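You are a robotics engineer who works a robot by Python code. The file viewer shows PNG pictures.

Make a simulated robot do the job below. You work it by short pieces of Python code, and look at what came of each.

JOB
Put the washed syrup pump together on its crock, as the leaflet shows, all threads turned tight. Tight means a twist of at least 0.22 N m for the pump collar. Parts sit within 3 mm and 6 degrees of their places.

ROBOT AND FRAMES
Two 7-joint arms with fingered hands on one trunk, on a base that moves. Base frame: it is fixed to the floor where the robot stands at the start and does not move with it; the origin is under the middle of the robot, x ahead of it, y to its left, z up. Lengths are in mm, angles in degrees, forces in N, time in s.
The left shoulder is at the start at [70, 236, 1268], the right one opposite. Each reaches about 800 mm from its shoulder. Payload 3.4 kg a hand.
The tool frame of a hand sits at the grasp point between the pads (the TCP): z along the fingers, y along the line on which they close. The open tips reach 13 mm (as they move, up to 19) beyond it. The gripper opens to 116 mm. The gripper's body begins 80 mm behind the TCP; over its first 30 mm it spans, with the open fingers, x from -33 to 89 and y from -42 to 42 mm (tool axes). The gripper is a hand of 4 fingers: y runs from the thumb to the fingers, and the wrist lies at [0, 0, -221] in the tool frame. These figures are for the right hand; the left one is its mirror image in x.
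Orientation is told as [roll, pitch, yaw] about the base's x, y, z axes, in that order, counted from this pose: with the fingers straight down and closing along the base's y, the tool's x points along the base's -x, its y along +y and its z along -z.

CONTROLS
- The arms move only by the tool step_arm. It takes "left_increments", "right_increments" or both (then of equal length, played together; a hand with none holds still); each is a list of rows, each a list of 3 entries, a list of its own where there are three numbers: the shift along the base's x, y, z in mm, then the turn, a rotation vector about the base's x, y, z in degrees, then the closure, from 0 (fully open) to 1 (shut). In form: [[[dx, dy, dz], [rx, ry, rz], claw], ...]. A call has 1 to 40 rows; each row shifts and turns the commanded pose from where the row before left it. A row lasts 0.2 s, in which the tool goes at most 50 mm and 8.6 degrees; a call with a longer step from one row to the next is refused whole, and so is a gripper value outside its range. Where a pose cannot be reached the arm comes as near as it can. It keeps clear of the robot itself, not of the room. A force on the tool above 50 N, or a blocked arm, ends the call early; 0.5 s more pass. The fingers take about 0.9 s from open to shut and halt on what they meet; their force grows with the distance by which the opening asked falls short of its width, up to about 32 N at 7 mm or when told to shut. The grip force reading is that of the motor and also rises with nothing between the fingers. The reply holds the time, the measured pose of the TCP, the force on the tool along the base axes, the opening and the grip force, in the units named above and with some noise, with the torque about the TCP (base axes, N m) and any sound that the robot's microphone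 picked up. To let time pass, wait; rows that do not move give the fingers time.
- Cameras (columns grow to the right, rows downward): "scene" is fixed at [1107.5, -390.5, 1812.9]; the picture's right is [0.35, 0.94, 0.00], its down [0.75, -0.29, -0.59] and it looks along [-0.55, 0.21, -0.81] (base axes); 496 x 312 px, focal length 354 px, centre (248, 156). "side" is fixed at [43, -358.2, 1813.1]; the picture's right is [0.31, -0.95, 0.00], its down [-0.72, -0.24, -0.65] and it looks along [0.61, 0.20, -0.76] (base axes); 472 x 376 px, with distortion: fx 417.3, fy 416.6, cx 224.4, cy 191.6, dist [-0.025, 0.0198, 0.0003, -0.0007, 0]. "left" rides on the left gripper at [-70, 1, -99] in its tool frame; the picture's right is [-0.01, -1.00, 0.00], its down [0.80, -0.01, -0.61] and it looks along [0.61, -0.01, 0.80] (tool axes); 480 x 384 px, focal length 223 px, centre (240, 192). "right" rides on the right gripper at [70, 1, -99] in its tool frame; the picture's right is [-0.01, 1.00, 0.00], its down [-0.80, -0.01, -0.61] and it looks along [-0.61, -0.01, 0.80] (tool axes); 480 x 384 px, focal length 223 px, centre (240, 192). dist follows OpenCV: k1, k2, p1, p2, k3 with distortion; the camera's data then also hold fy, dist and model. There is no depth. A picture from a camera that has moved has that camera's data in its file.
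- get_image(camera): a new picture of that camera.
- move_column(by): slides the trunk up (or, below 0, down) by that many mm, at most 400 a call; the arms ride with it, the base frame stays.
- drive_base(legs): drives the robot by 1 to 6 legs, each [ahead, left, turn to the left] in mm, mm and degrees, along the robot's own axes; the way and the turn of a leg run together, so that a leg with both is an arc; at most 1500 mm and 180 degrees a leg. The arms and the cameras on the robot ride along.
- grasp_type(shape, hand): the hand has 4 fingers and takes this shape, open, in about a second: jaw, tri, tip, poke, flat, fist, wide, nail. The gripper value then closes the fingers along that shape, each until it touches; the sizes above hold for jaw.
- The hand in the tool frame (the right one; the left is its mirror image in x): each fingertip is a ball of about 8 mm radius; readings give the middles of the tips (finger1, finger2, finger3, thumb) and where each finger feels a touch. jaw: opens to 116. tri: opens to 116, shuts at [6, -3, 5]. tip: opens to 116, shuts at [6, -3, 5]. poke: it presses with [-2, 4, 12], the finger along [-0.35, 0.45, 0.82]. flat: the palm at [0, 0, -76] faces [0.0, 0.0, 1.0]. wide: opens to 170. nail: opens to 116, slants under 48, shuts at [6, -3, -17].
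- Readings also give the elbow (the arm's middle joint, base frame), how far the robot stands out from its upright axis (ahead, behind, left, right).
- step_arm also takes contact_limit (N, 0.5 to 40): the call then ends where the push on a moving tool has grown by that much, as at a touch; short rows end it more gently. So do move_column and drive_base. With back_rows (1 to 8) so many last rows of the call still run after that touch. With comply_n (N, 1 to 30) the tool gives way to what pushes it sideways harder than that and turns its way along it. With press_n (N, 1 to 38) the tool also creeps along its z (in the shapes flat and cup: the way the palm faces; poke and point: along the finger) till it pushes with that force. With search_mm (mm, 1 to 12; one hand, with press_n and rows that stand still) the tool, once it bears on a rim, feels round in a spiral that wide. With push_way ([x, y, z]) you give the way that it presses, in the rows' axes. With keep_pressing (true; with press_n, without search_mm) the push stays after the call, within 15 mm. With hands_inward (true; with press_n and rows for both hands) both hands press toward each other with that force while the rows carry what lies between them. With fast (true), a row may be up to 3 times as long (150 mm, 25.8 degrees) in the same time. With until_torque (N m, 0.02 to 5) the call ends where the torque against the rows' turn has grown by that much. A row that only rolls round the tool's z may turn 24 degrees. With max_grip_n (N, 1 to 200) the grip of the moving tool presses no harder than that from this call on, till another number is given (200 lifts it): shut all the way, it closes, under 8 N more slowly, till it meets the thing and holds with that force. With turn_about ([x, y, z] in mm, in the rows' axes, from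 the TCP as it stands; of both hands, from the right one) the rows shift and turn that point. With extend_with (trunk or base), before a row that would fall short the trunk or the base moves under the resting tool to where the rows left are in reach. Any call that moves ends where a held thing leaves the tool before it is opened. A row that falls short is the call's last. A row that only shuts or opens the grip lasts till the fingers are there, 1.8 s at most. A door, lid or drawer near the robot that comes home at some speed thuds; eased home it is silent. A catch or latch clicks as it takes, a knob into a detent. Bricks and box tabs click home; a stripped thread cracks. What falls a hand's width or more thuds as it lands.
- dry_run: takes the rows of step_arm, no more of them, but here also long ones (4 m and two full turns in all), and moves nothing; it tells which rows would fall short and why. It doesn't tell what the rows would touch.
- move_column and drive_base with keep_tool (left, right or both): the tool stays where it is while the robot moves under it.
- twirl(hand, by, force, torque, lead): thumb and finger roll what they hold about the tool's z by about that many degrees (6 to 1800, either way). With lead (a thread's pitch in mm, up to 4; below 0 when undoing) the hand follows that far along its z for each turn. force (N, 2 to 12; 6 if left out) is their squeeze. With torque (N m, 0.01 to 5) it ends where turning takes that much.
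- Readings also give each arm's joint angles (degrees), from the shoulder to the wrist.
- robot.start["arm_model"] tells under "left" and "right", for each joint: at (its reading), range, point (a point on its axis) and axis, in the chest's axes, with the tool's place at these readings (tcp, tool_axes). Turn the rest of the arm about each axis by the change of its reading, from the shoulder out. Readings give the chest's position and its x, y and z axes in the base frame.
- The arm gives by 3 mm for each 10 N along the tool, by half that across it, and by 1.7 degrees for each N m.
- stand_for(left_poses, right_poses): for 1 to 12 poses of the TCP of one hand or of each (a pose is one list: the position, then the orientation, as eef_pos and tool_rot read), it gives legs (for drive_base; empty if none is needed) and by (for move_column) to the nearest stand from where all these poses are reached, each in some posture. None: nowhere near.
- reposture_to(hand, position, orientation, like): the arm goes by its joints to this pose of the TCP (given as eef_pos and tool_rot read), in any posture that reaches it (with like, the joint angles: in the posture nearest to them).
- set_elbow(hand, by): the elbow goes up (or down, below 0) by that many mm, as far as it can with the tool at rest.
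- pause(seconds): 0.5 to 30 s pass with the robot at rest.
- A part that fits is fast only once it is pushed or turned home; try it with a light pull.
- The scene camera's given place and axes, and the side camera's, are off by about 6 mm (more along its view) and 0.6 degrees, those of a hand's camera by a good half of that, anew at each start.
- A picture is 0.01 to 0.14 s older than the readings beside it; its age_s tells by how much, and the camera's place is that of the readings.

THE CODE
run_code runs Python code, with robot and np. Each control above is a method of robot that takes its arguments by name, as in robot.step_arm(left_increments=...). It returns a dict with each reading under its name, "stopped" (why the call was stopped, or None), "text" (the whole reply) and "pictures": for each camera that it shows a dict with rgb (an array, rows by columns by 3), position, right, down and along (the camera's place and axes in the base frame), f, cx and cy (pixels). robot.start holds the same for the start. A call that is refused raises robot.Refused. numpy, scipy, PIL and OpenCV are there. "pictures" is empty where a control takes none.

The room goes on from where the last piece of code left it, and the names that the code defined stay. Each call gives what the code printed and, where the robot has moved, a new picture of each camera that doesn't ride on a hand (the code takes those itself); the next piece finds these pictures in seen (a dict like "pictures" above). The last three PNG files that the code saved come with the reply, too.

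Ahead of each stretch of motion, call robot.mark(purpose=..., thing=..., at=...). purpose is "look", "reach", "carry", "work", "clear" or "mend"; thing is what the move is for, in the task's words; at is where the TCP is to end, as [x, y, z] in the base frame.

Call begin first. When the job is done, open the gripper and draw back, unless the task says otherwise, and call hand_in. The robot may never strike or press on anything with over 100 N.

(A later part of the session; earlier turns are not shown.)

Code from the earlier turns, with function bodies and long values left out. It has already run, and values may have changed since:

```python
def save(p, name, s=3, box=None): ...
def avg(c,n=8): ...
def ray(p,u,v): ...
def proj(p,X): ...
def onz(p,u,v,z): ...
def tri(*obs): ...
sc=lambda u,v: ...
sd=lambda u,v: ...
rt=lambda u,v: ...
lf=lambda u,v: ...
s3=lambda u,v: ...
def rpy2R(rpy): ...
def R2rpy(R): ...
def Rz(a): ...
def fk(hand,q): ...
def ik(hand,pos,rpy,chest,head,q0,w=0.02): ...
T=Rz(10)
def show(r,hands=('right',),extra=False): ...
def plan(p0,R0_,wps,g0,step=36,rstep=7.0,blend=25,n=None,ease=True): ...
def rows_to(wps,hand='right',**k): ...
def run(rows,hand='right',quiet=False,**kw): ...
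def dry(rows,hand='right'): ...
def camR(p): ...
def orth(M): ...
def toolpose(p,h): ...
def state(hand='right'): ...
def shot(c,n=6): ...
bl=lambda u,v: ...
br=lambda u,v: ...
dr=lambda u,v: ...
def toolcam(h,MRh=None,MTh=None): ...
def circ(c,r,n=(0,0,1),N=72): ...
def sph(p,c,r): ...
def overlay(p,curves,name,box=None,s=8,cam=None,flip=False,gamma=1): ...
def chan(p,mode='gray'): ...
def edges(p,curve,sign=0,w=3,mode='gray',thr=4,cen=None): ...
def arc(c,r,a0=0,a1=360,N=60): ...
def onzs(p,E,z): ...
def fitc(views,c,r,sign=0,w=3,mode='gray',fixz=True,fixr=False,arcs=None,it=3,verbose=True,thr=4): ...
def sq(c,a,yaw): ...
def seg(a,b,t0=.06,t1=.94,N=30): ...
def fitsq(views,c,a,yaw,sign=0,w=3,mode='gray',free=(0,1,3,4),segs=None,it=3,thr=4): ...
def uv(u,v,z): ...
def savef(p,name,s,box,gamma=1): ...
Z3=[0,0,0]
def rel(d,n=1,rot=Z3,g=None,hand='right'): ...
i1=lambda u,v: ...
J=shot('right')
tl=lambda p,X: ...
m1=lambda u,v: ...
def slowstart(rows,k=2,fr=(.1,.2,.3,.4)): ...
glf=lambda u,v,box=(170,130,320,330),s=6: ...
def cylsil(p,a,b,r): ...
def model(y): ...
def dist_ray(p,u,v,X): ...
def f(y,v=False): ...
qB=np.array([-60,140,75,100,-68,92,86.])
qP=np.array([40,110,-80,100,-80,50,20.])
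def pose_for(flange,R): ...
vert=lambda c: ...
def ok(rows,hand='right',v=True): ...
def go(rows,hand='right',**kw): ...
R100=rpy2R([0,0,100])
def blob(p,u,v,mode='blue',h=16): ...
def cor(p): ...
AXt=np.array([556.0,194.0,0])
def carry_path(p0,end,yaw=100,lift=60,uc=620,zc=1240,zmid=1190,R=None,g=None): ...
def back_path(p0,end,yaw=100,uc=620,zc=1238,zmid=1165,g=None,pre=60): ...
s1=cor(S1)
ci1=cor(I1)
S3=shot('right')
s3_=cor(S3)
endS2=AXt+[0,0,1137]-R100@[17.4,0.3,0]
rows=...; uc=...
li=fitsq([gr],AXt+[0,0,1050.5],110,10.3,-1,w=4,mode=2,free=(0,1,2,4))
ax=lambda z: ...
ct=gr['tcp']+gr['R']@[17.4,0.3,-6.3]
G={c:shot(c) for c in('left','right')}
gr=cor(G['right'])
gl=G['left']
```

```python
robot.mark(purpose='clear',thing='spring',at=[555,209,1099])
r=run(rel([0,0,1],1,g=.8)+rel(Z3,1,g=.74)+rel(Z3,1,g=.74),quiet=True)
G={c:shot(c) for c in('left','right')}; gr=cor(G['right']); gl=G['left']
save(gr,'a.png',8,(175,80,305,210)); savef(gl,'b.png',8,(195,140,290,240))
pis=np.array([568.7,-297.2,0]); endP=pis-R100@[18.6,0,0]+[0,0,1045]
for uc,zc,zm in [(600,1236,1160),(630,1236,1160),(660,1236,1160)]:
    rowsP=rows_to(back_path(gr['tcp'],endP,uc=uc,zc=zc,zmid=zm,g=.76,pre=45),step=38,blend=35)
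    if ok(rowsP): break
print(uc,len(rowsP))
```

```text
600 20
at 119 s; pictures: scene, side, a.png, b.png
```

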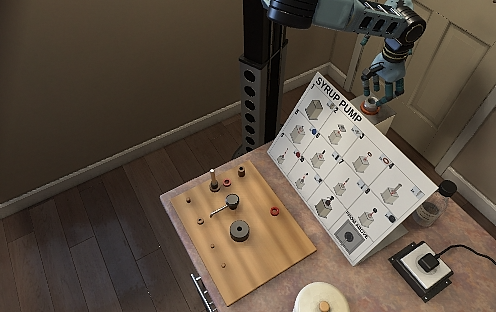

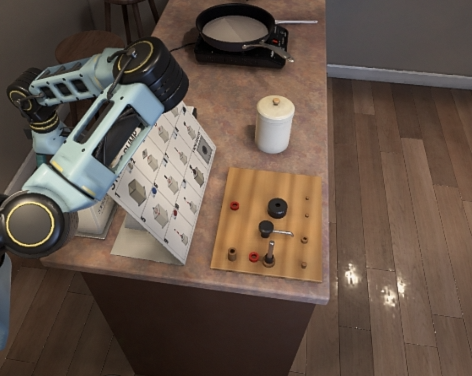

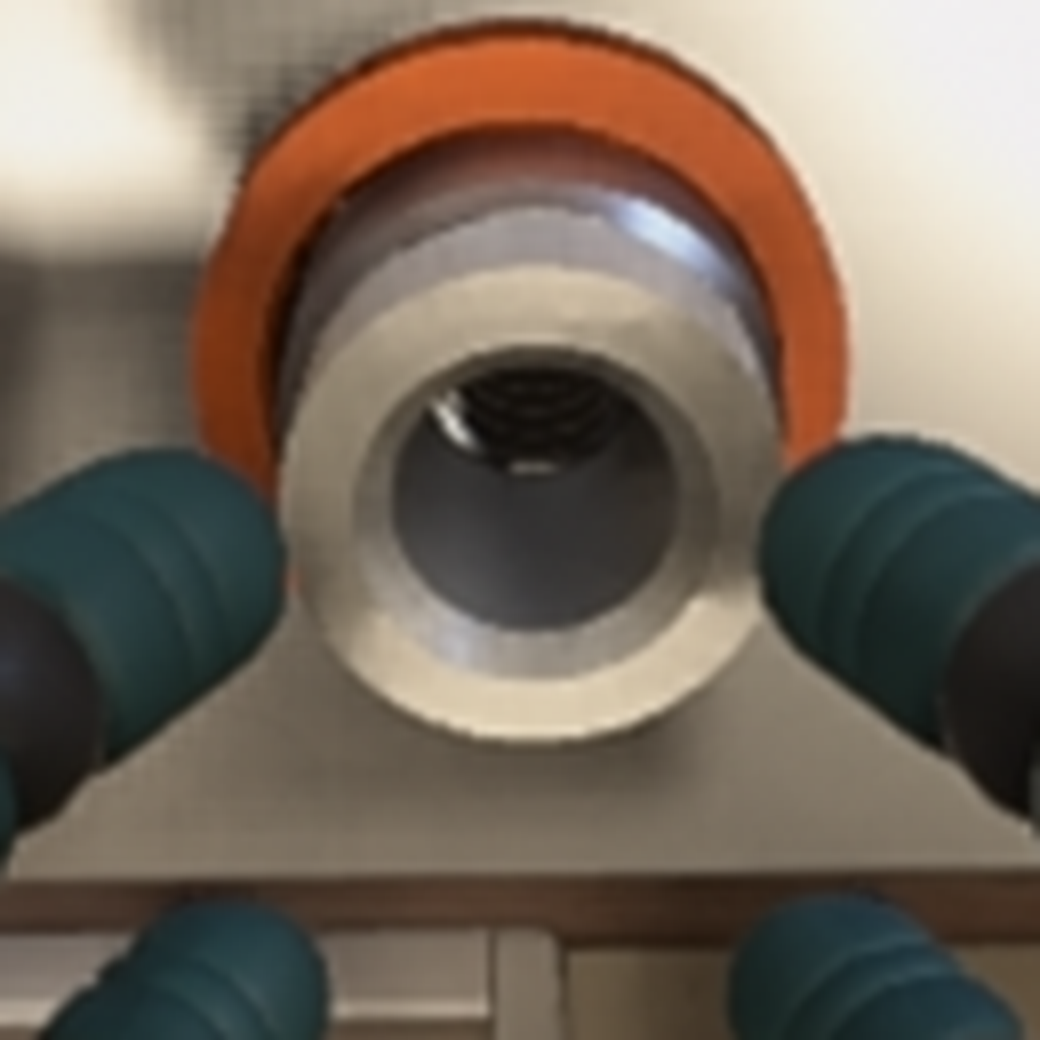

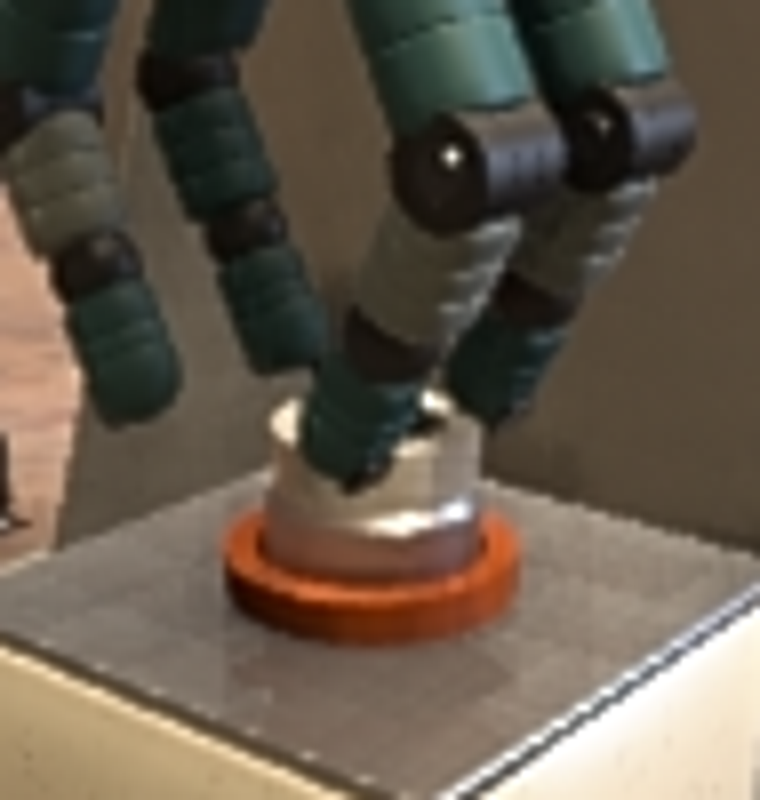

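```python
li=fitsq([gr],AXt+[0,0,1050.5],110,10.3,-1,w=4,mode=2,free=(0,1,2,4))
for z in (1055,1050,1045,1040): print(z,np.linalg.norm((onz(gr,175+535/8,80+470/8,z)-li[:3])[:2]))
robot.mark(purpose='reach',thing='piston',at=[round(endP[0]),round(endP[1]),1004])
r=run(rowsP)
P1=shot('right'); p1=cor(P1); print(P1['tcp'],R2rpy(P1['R']))
overlay(p1,[circ([*pis[:2],922],15.7),circ([*pis[:2],948],9.8),circ([*pis[:2],1012],5.5)],'a.png',(190,70,290,180),10); save(P1,'b.png',2.5)
```

```text
square c=(556.79 193.94 1050.58) a=110.00 yaw=10.24 n=106 rms=0.13
1055 8.448222681018349
1050 10.687800146778233
1045 12.927403806187307
1040 15.167022055773922
t 123.7 stopped: None
  right pos [565.3, -278.7, 1044.6] rot [0.2, 0.3, 100.3] F [-0.2, -0.5, 0.3] M [0.04, -0.04, -0.01] gap 27.1 grip 0.1
    q [-56.8, 39.3, 74.3, 104.2, -113.5, 102.0, -11.1] elbow [262.8, -243.7, 1214.4] tips [[19.3, 21.5, 4.2], [-18.9, 22.3, 5.1], [-19.3, -22.1, 5.4], [18.1, -21.3, 4.4]]
  > right joints allow a turn about the tool's z of: [190.0, -160.0]
[ 565.4 -278.6 1045. ] [  0.1   0.2 100.1]
a.png box (190, 70, 290, 180) s 10
at 124 s; pictures: scene, side, a.png, b.png
```

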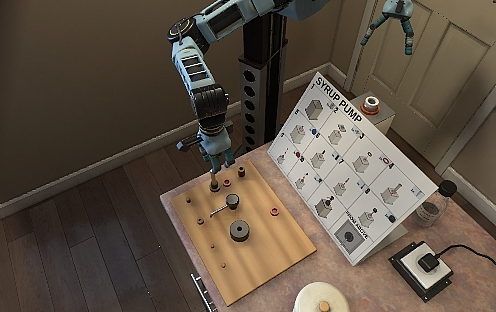

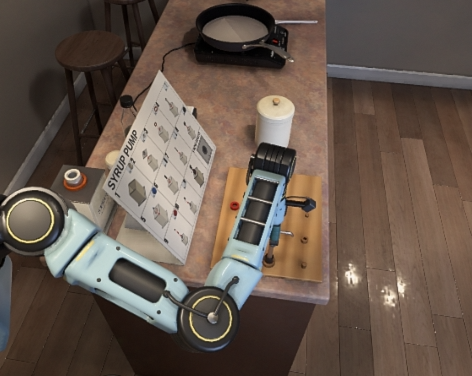

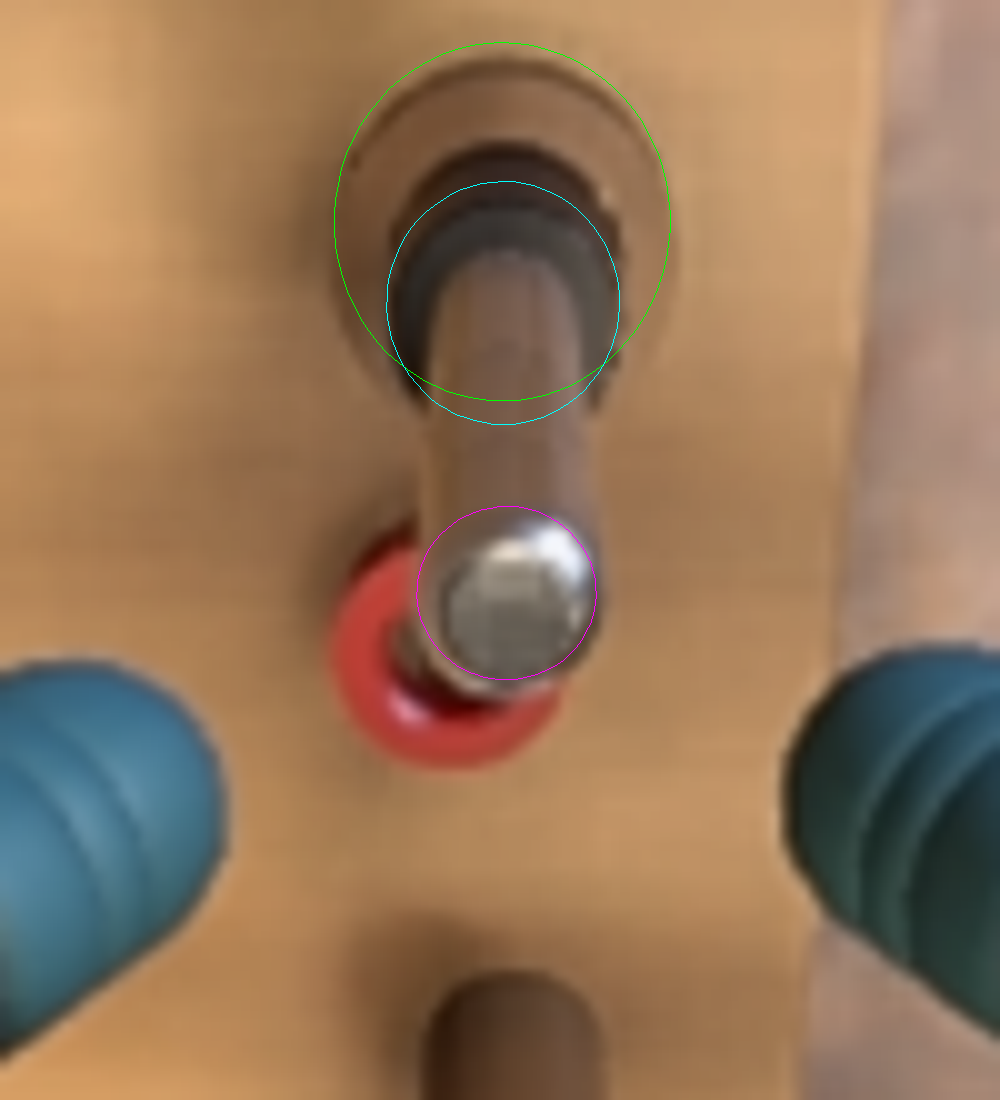

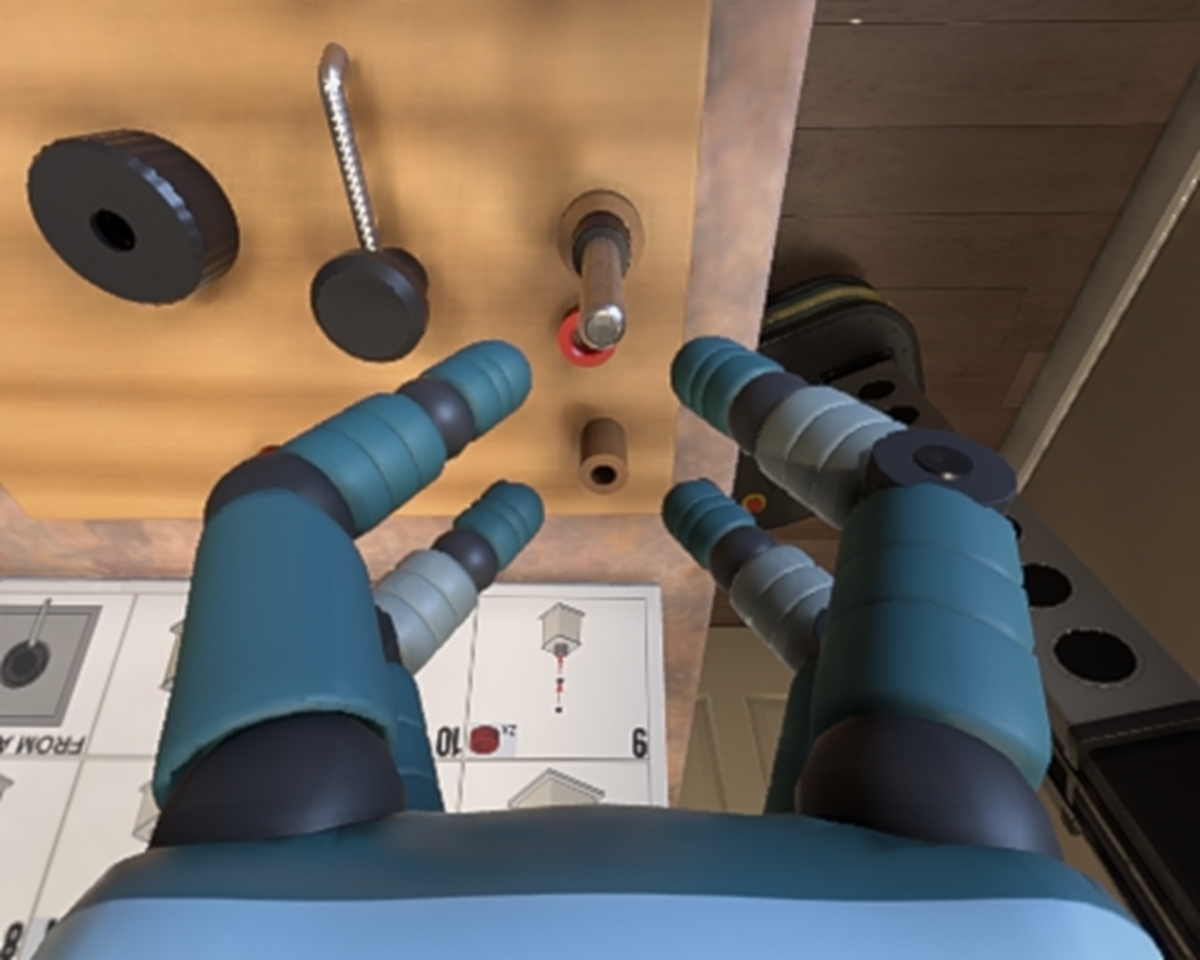

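```python
pis=np.array([568.3,-296.1,1000]); tgt=pis-R100@[18.5,0,4.5]
r=go(rows_to([(tgt,[0,0,100],.8)],step=20))
P2=shot('right'); p2=cor(P2); print(P2['tcp'],R2rpy(P2['R']), tl(p2,pis))
overlay(p2,[circ([*pis[:2],922],15.7),circ([*pis[:2],948],9.8),circ([*pis[:2],1010.5],6),circ([*pis[:2],1012],4.3)],'a.png',(190,70,290,190),10)
```

```text
t 125.0 stopped: None
  right pos [564.8, -278.0, 1003.2] rot [0.0, -0.2, 100.1] F [-0.3, 0.8, 0.0] M [-0.01, -0.01, -0.02] gap 23.0 grip 0.0
    q [-54.5, 37.3, 68.2, 101.9, -116.6, 96.8, -12.6] elbow [264.4, -241.0, 1203.2] tips [[18.9, 20.3, 5.0], [-18.8, 20.2, 5.1], [-18.8, -19.2, 5.1], [17.8, -20.7, 4.9]]
  > right joints allow a turn about the tool's z of: [200.0, -160.0]
[ 566.1 -279.  1002.8] [ -0.1  -0.2 100.1] [17.2  0.9  2.8]
a.png box (190, 70, 290, 190) s 10
at 125 s; pictures: scene, side, a.png
```

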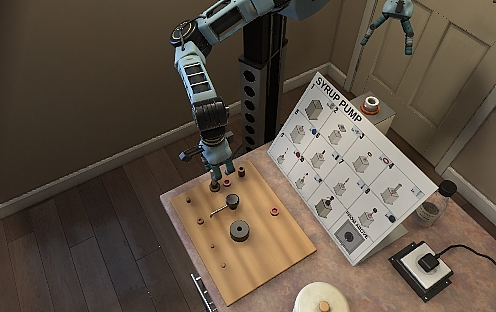

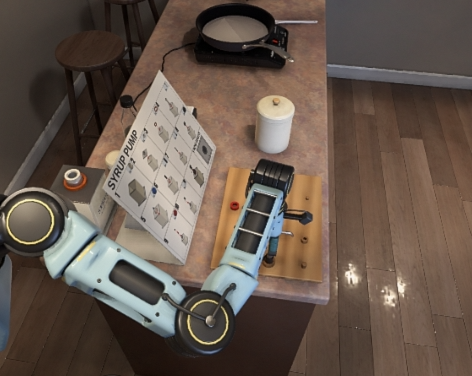

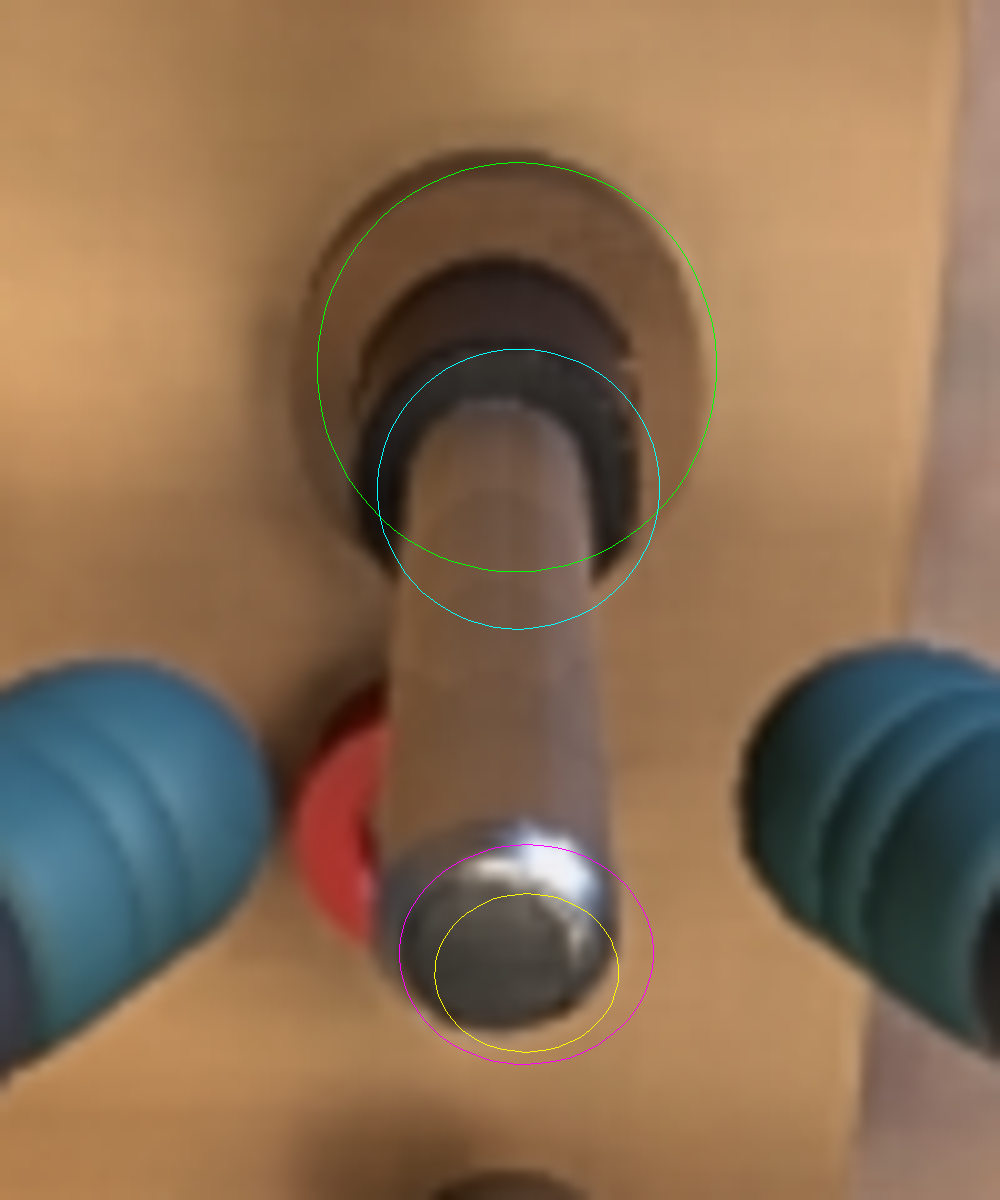

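```python
r=run(rel(R100@[-.2,-.4,0],1)+rel(Z3,1,g=1.)+rel(Z3,1,g=1.),max_grip_n=6)
endP2=AXt+[0,0,1175]-R100@[18,0,0]
robot.mark(purpose='carry',thing='piston',at=[round(endP2[0]),round(endP2[1]),1133])
r=run(rel([0,0,4],1)+rel([0,0,8],1)+rel([0,0,14],1))
P3=shot('right'); p3=cor(P3); print(P3['tcp'],R2rpy(P3['R']))
def pist(p,top,bot):
    top=p['tcp']+p['R']@np.array(top,float); bot=p['tcp']+p['R']@np.array(bot,float); n=(bot-top)/np.linalg.norm(bot-top)
    return [circ(top+n*1.5,5.8,n),circ(bot-n*26,9.8,n),circ(bot,9.8,n)]
overlay(p3,pist(p3,[18,0,-8],[18,0,81]),'a.png',(190,60,290,190),9)
```

```text
t 126.5 stopped: None
  right pos [564.7, -277.7, 1003.1] rot [0.0, -0.2, 100.1] F [0.0, -0.3, 0.2] M [0.04, 0.0, 0.02] gap 3.8 grip 4.3
    q [-54.5, 37.3, 68.2, 102.0, -116.6, 96.8, -12.6] elbow [264.4, -241.0, 1203.2] tips [[19.2, 13.8, 5.4], [-19.3, 6.4, 4.8], [-19.8, -6.1, 4.5], [17.9, -10.7, 5.0]]
  > right_touch: [[17.2, 7.1, 5.0], -, -, [17.5, -3.9, 4.7]]
  > right joints allow a turn about the tool's z of: [200.0, -160.0]
t 127.8 stopped: None
  right pos [563.9, -276.4, 1029.3] rot [-0.1, -0.2, 100.1] F [0.8, -0.2, -0.4] M [0.01, -0.02, -0.04] gap 3.9 grip 6.3
    q [-55.4, 38.0, 72.0, 103.6, -114.9, 100.3, -11.9] elbow [260.9, -242.5, 1209.9] tips [[18.5, 13.2, 5.3], [-19.3, 6.4, 4.8], [-19.8, -6.1, 4.5], [17.9, -10.7, 5.0]]
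  > right_touch: [[17.0, 8.5, 5.2], -, -, [16.7, -4.5, 5.3]]
  > right joints allow a turn about the tool's z of: [190.0, -160.0]
[ 565.  -277.6 1029. ] [ -0.2  -0.2 100.1]
a.png box (190, 60, 290, 190) s 9
at 128 s; pictures: scene, side, a.png
```

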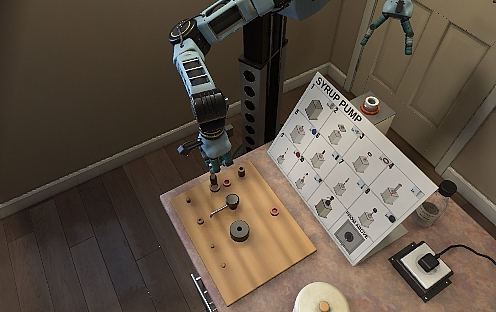

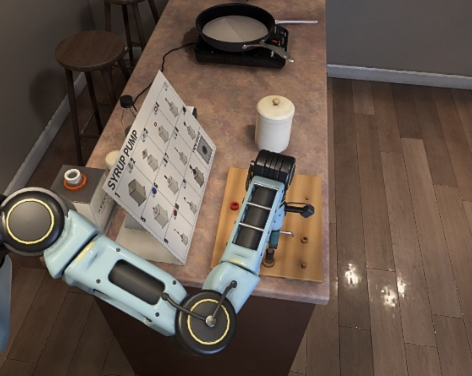

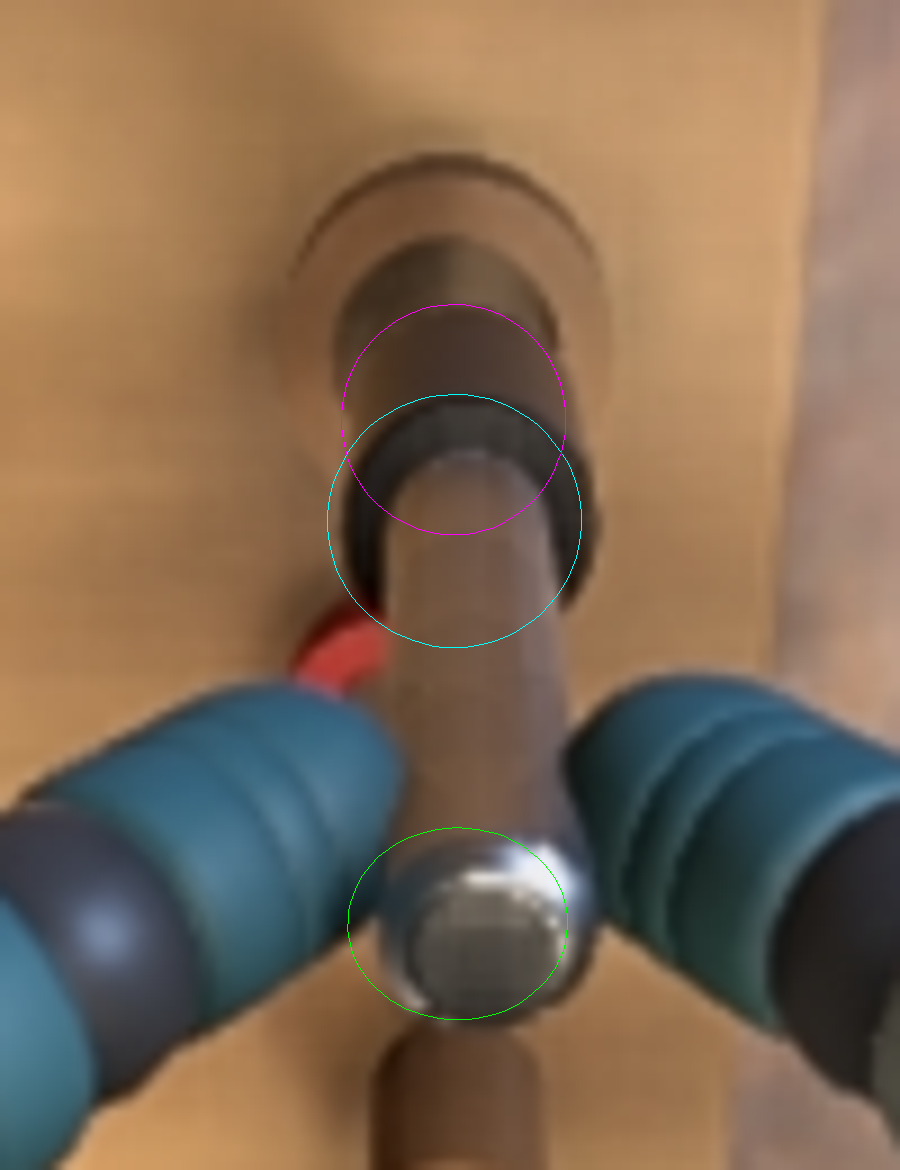

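```python
AXt=np.array([556.7,193.7,0])
endP2=AXt+[0,0,1173]-R100@[18,1.0,0]
good=False
for uc,zc,zm in [(610,1288,1225),(650,1288,1220),(690,1288,1215),(720,1288,1215)]:
    rows=rows_to(carry_path(P3['tcp'],endP2,lift=60,uc=uc,zc=zc,zmid=zm),step=32,blend=35)
    if ok(rows): good=True; break
print(uc,good)
P=P3['tcp']+np.cumsum([q[0] for q in rows],0); print((P@T).round()[5:18])
```

```text
right hand would fall short: row 8, 9, 10, 12 (row 8: joint 1, 6 at its end (1 is at the shoulder); short by 32.0 mm and 0.0 degrees; another posture of the arm reaches the last pose; with extend_with the robot looks for a place from which the rows are in reach)
right hand would fall short: row 8, 9, 10, 12 (row 8: joint 1, 6 at its end (1 is at the shoulder); short by 6.0 mm and 0.0 degrees; another posture of the arm reaches the last pose; with extend_with the robot looks for a place from which the rows are in reach)
right hand would fall short: row 10, 13 (row 10: joint 1, 6 at its end (1 is at the shoulder); short by 20.0 mm and 0.0 degrees; another posture of the arm reaches the last pose; with extend_with the robot looks for a place from which the rows are in reach)
right hand would fall short: row 13 (row 13: joint 1, 6 at its end (1 is at the shoulder); short by 21.0 mm and 0.0 degrees; another posture of the arm reaches the last pose; with extend_with the robot looks for a place from which the rows are in reach)
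720 False
[[ 561. -300. 1152.]
 [ 576. -280. 1170.]
 [ 591. -260. 1188.]
 [ 607. -240. 1205.]
 [ 623. -219. 1220.]
 [ 640. -196. 1233.]
 [ 657. -174. 1244.]
 [ 674. -151. 1256.]
 [ 691. -128. 1268.]
 [ 706. -105. 1279.]
 [ 709.  -81. 1286.]
 [ 698.  -56. 1288.]
 [ 683.  -30. 1288.]]
at 128 s; pictures: scene, side
```

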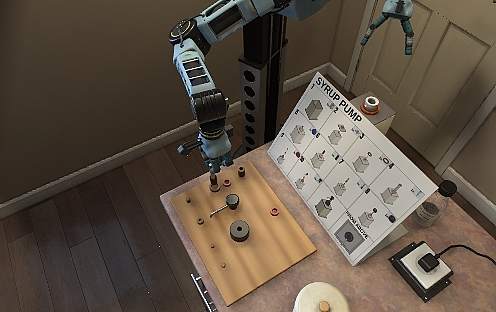

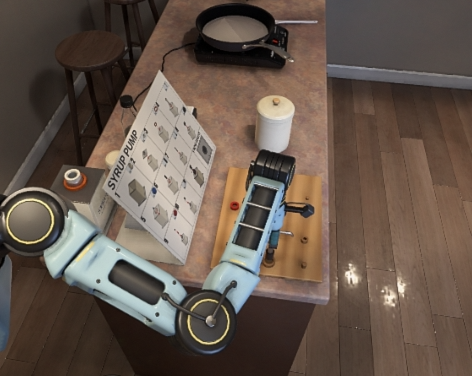

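```python
res=[]
for uc in (680,720,760):
  for uc2 in (0,25):
    zc=1283
    w=[(P3['tcp']+[0,0,40],),(uv((510+uc)/2+30,-270,1120),),(uv(uc,-170,1215),),(uv(uc+uc2,-85,zc),),(uv(uc+uc2-15,0,zc),),(uv(600,100,1245),),(endP2+[0,0,30],),(endP2,)]
    rows=rows_to(w,step=32,blend=35); g=ok(rows); res.append((uc,uc2,g,len(rows)))
print(res)
for dz in (60,100):
    ch=np.array(r['chest position'])+[0,0,dz]
    for k,p,o,q in [('lo',[557,194,1075],[0,0,100],qB),('collar',[728,-276,940],[0,0,100],qP),('ringfar',[704,-150,936],[0,0,100],qP)]:
        q,e,m,el=ik('right',p,o,ch,34.7,q); print(dz,'%7s'%k,q.round(),'err %.1f margin %.0f'%(e,m),el.round())
```

```text
[(680, 0, True, 25), (680, 25, True, 26), (720, 0, True, 27), (720, 25, True, 27), (760, 0, True, 29), (760, 25, True, 29)]
60      lo [-56. 134.  31. 119. -82.  52.  83.] err 0.0 margin 10 [ 539.  -47. 1482.]
60  collar [ 27.  73. -62.  31. -68.  60. -27.] err 0.0 margin 29 [ 479. -171. 1303.]
60 ringfar [ 20.  83. -58.  71. -83.  52.   8.] err 0.0 margin 63 [ 466. -198. 1341.]
100      lo [-63. 137.  31. 115. -86.  46.  85.] err 0.0 margin 3 [ 548.  -29. 1504.]
100  collar [ 32.  60. -61.  12. -71.  60. -36.] err 6.0 margin 10 [ 492. -128. 1303.]
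100 ringfar [ 23.  76. -63.  63. -83.  50.   5.] err 0.0 margin 61 [ 472. -183. 1352.]
at 128 s; pictures: scene, side
```

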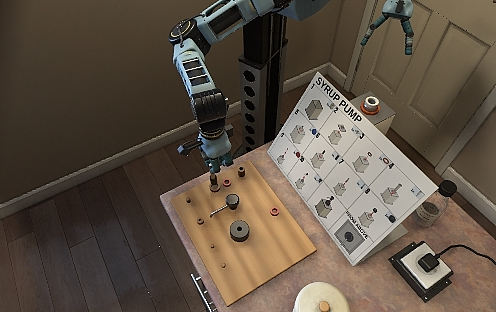

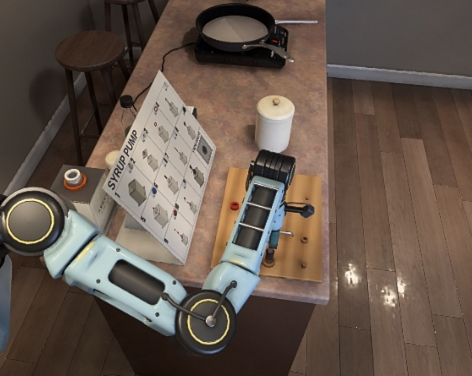

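```python
for uc in (685,705,725):
    zc=1292
    w=[(P3['tcp']+[0,0,40],),(uv((510+uc)/2+30,-270,1120),),(uv(uc,-170,1215),),(uv(uc,-85,zc),),(uv(uc-15,5,zc),),(uv(600,100,1250),),(endP2+[0,0,30],),(endP2,)]
    rows=rows_to(w,step=32,blend=35)
    if ok(rows): break
print(uc)
r=go(rows)
G={c:shot(c) for c in('left','right')}; gr=cor(G['right']); gl=G['left']; print(gr['tcp'],R2rpy(gr['R']))
li=fitsq([gr],AXt+[0,0,1050.5],110,10.3,-1,w=4,mode=2,free=(0,1,2,4)); print(tl(gr,li))
print('mouth',tl(gr,ax(1082)))
overlay(gr,pist(gr,[17.5,1.6,-8],[18,.9,81])+[circ(ax(1082),18.15),circ(ax(1082),12.6)],'a.png',(185,60,295,190),9)
savef(gl,'b.png',8,(195,160,290,290))
```

```text
685
t 133.5 stopped: None
  right pos [553.1, 212.6, 1172.0] rot [0.0, -0.1, 100.1] F [-0.2, 0.0, -1.4] M [0.01, -0.01, 0.0] gap 3.5 grip 5.9
    q [-48.2, 124.6, 55.7, 119.0, -69.6, 80.9, 79.4] elbow [521.7, -92.2, 1433.1] tips [[18.5, 13.2, 5.3], [-19.3, 6.4, 4.8], [-19.8, -6.1, 4.5], [17.9, -10.7, 5.0]]
  > right_touch: [[16.4, 7.3, 4.8], -, -, [17.4, -5.5, 5.3]]
  > right joints allow a turn about the tool's z of: [100.0, -250.0]
[ 552.7  212.3 1173. ] [  0.   -0.2 100. ]
square c=(555.53 193.82 1050.22) a=110.00 yaw=10.23 n=103 rms=0.25
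[ 19.2   0.3 122.7]
mouth [19.1  0.3 91.2]
a.png box (185, 60, 295, 190) s 9
at 134 s; pictures: scene, side, a.png, b.png
```

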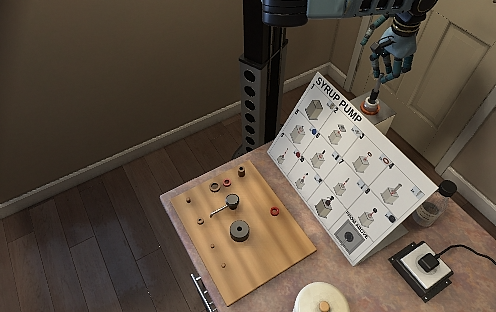

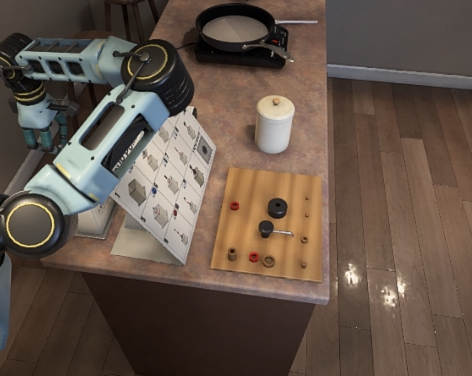

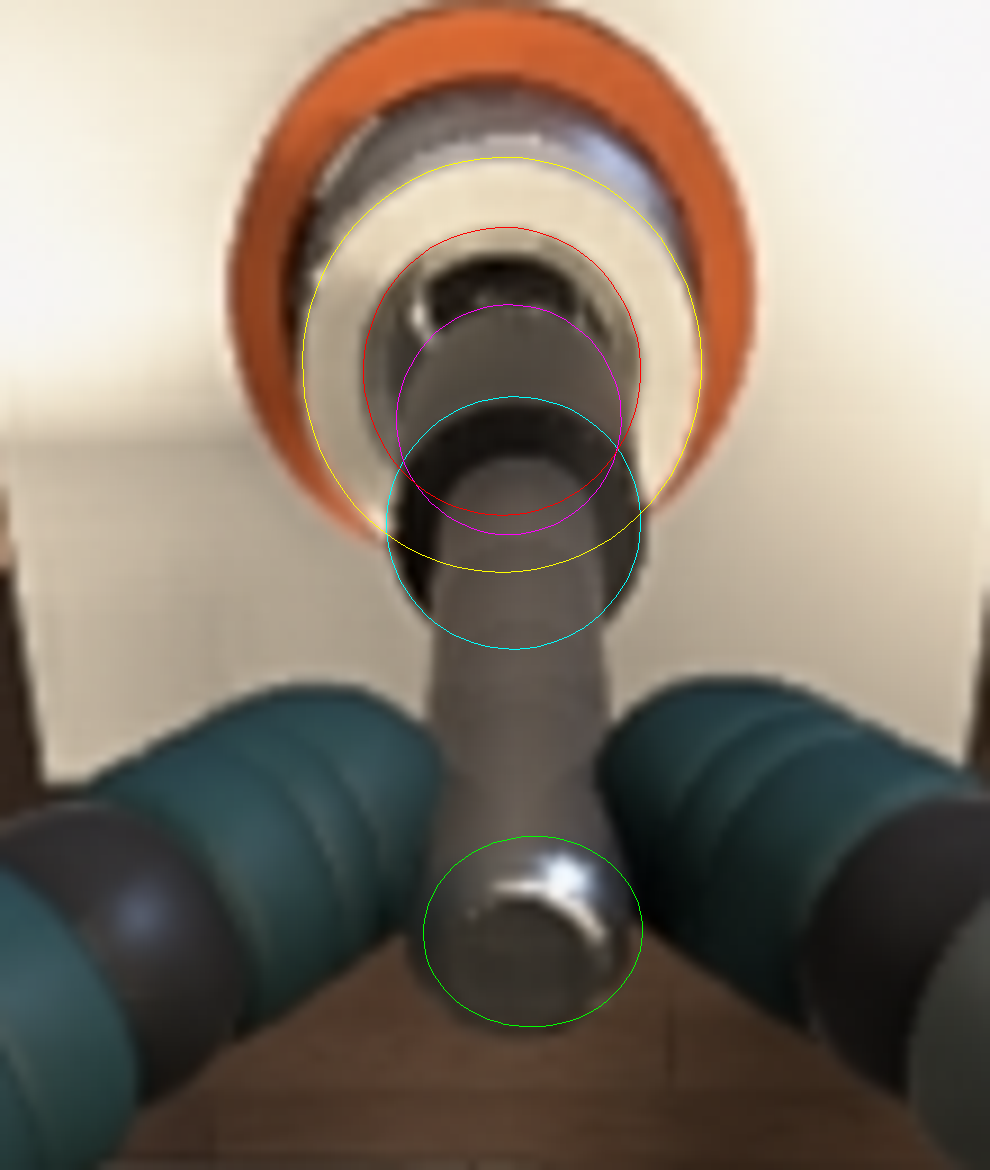

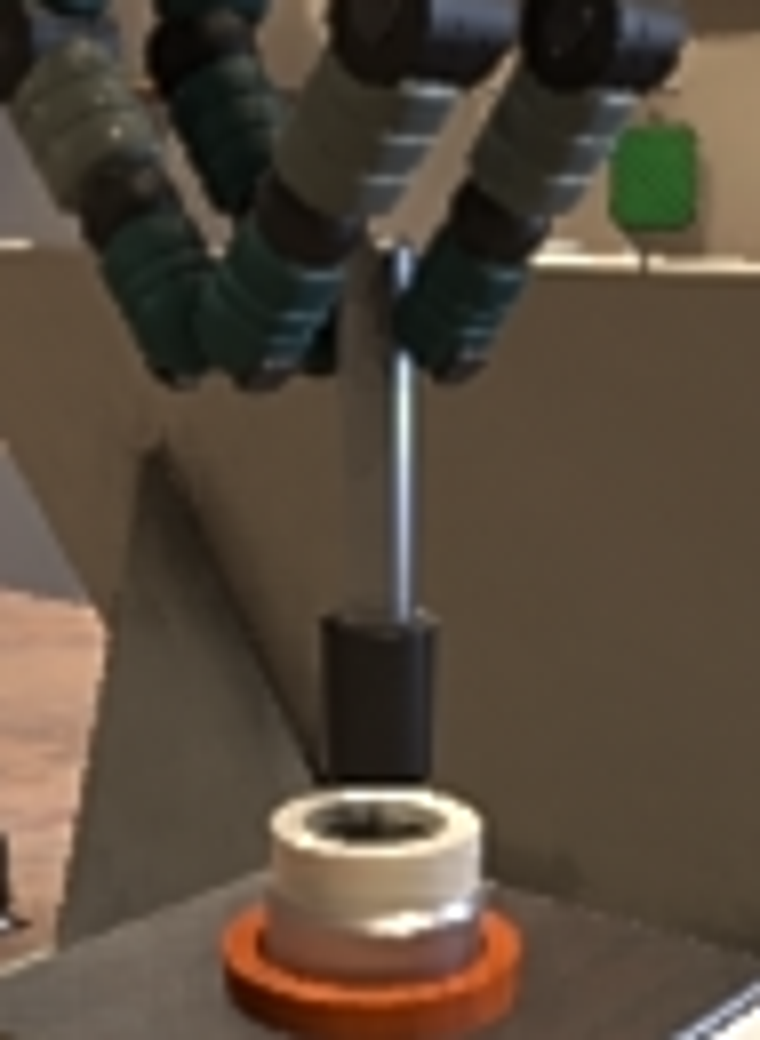

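```python
r=run(rel(gr['R']@[.8,-.9,4],1)+rel([0,0,-40],10),contact_limit=2.5)
G={c:shot(c) for c in('left','right')}; gr=cor(G['right']); gl=G['left']; print(gr['tcp'],R2rpy(gr['R']))
save(gr,'a.png',8,(175,70,305,200)); savef(gl,'b.png',8,(195,150,290,270))
```

```text
t 136.5 stopped: stopped in row 11 (right hand): the force on the tool changed by as much as was asked; the commanded pose now lies on the row's line, as far along as the tool got
  right pos [556.2, 210.7, 1134.7] rot [0.0, -0.1, 100.1] F [-0.9, 0.6, -0.4] M [0.04, -0.02, 0.01] gap 3.5 grip 5.9
    q [-48.3, 126.2, 48.5, 120.3, -72.3, 73.7, 79.6] elbow [522.7, -83.6, 1432.0] tips [[19.1, 12.9, 3.4], [-19.3, 6.4, 4.8], [-19.8, -6.1, 4.5], [17.9, -10.7, 5.0]]
  > right_touch: [[17.2, 6.8, 4.0], -, -, [17.2, -5.3, 3.9]]
  > right joints allow a turn about the tool's z of: [100.0, -250.0]
  > stopped in row 11 (right hand): the force on the tool changed by as much as was asked; the commanded pose now lies on the row's line, as far along as the tool got
[ 555.3  210.2 1133.1] [ -0.1  -0.1 100. ]
at 136 s; pictures: scene, side, a.png, b.png
```

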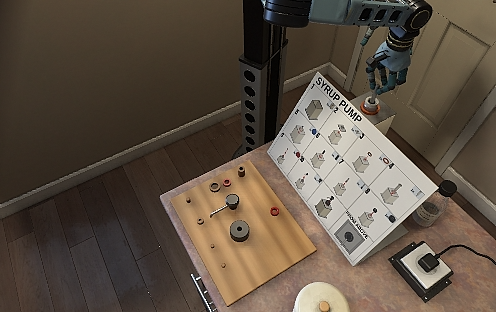

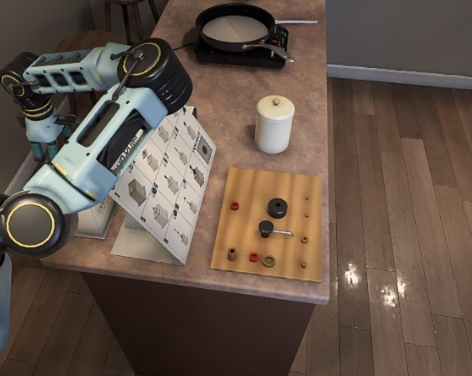

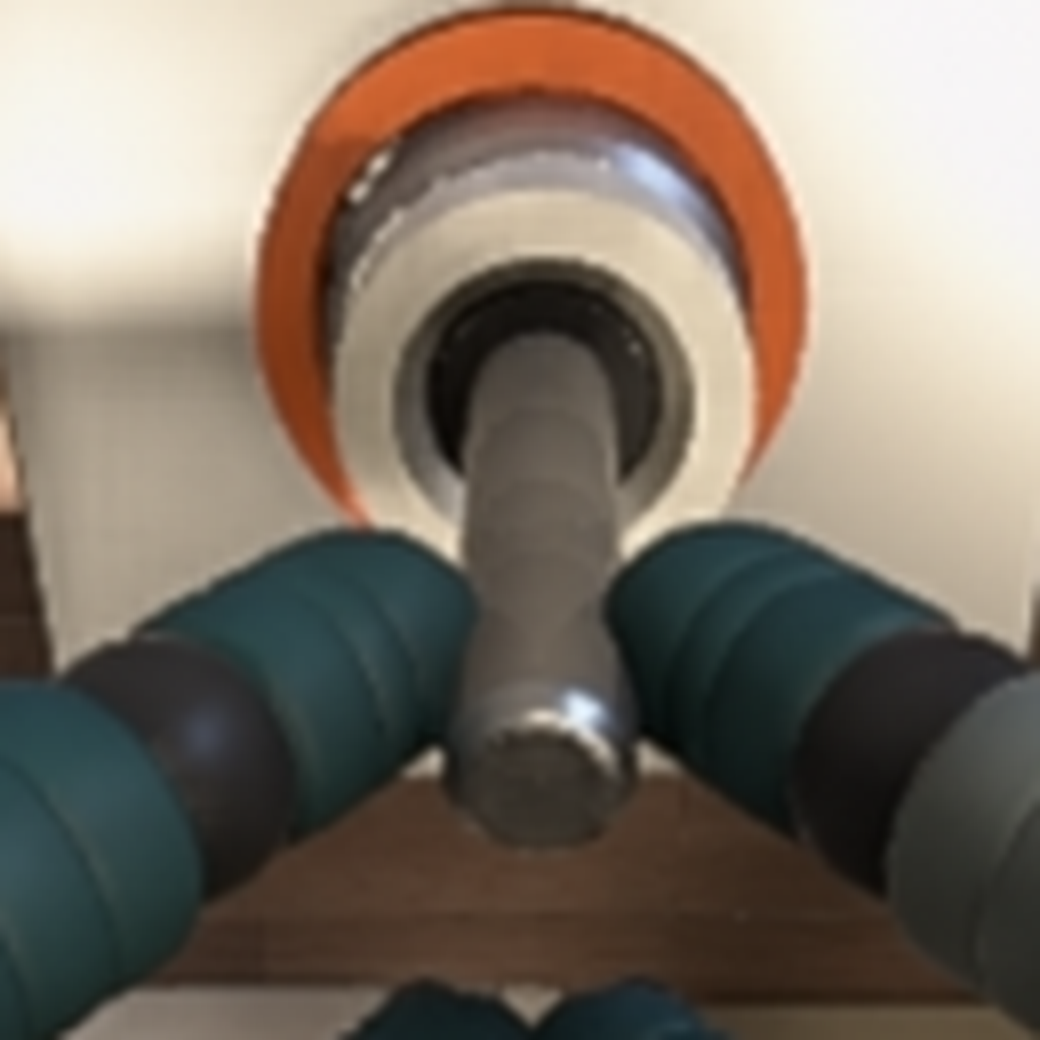

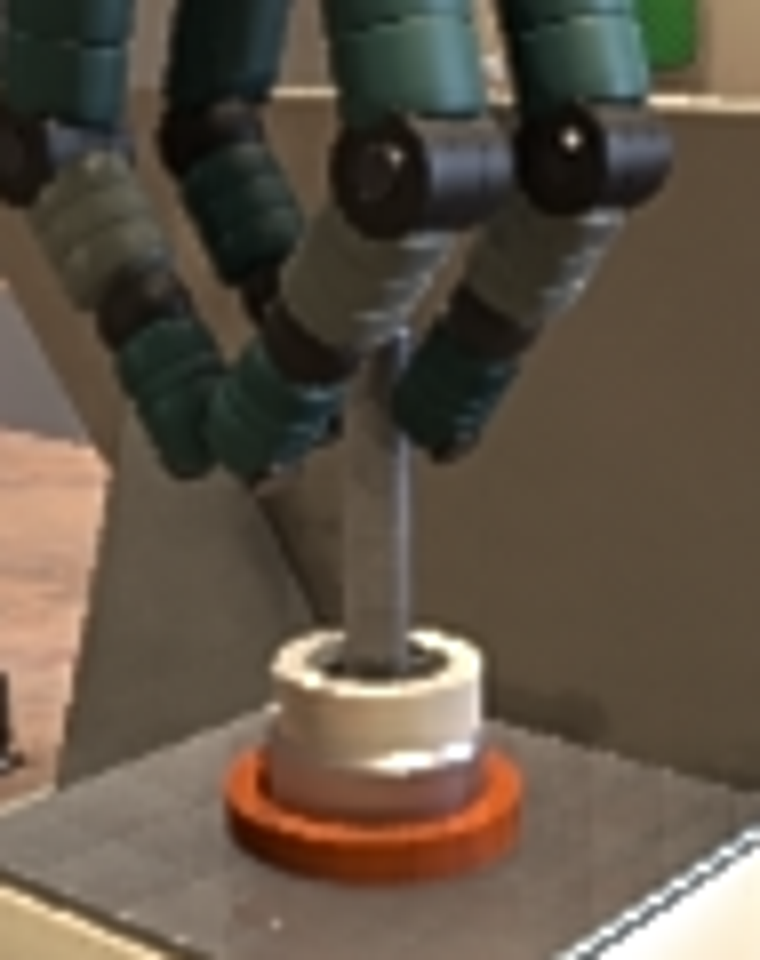

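```python
robot.mark(purpose='clear',thing='piston',at=[556,210,1134])
r=run(rel(Z3,1,g=.85)+rel(Z3,1,g=.6),quiet=True)
G={c:shot(c,8) for c in('left','right')}; gr=cor(G['right']); gl=G['left']; print(gr['tcp'],R2rpy(gr['R']))
li=fitsq([gr],AXt+[0,0,1050.5],110,10.3,-1,w=4,mode=2,free=(0,1,2,4)); print(tl(gr,li))
overlay(gr,[circ(ax(1140),5.8),circ(ax(1141.5),4.2),circ(ax(1082),18.15),circ(ax(1078),5.8)],'a.png',(200,85,285,185),12)
savef(gl,'b.png',10,(205,160,280,250))
ROD0=(gr,li.copy(),gl)
Xc,e=tri((ci1,880/3,660/3),(cor(J),925/3,822/3),(p1,113/2.5,230/2.5),(s1,228/3,575/3)); print(Xc,e)
```

```text
[ 554.9  210.6 1133.4] [ -0.1  -0.1 100. ]
square c=(556.84 193.08 1049.61) a=110.00 yaw=10.12 n=113 rms=0.18
[17.7  1.3 83.8]
a.png box (200, 85, 285, 185) s 12
[ 727.5 -278.6  948.7] [0.6 0.2 1.3 1. ]
at 138 s; pictures: scene, side, a.png, b.png
```

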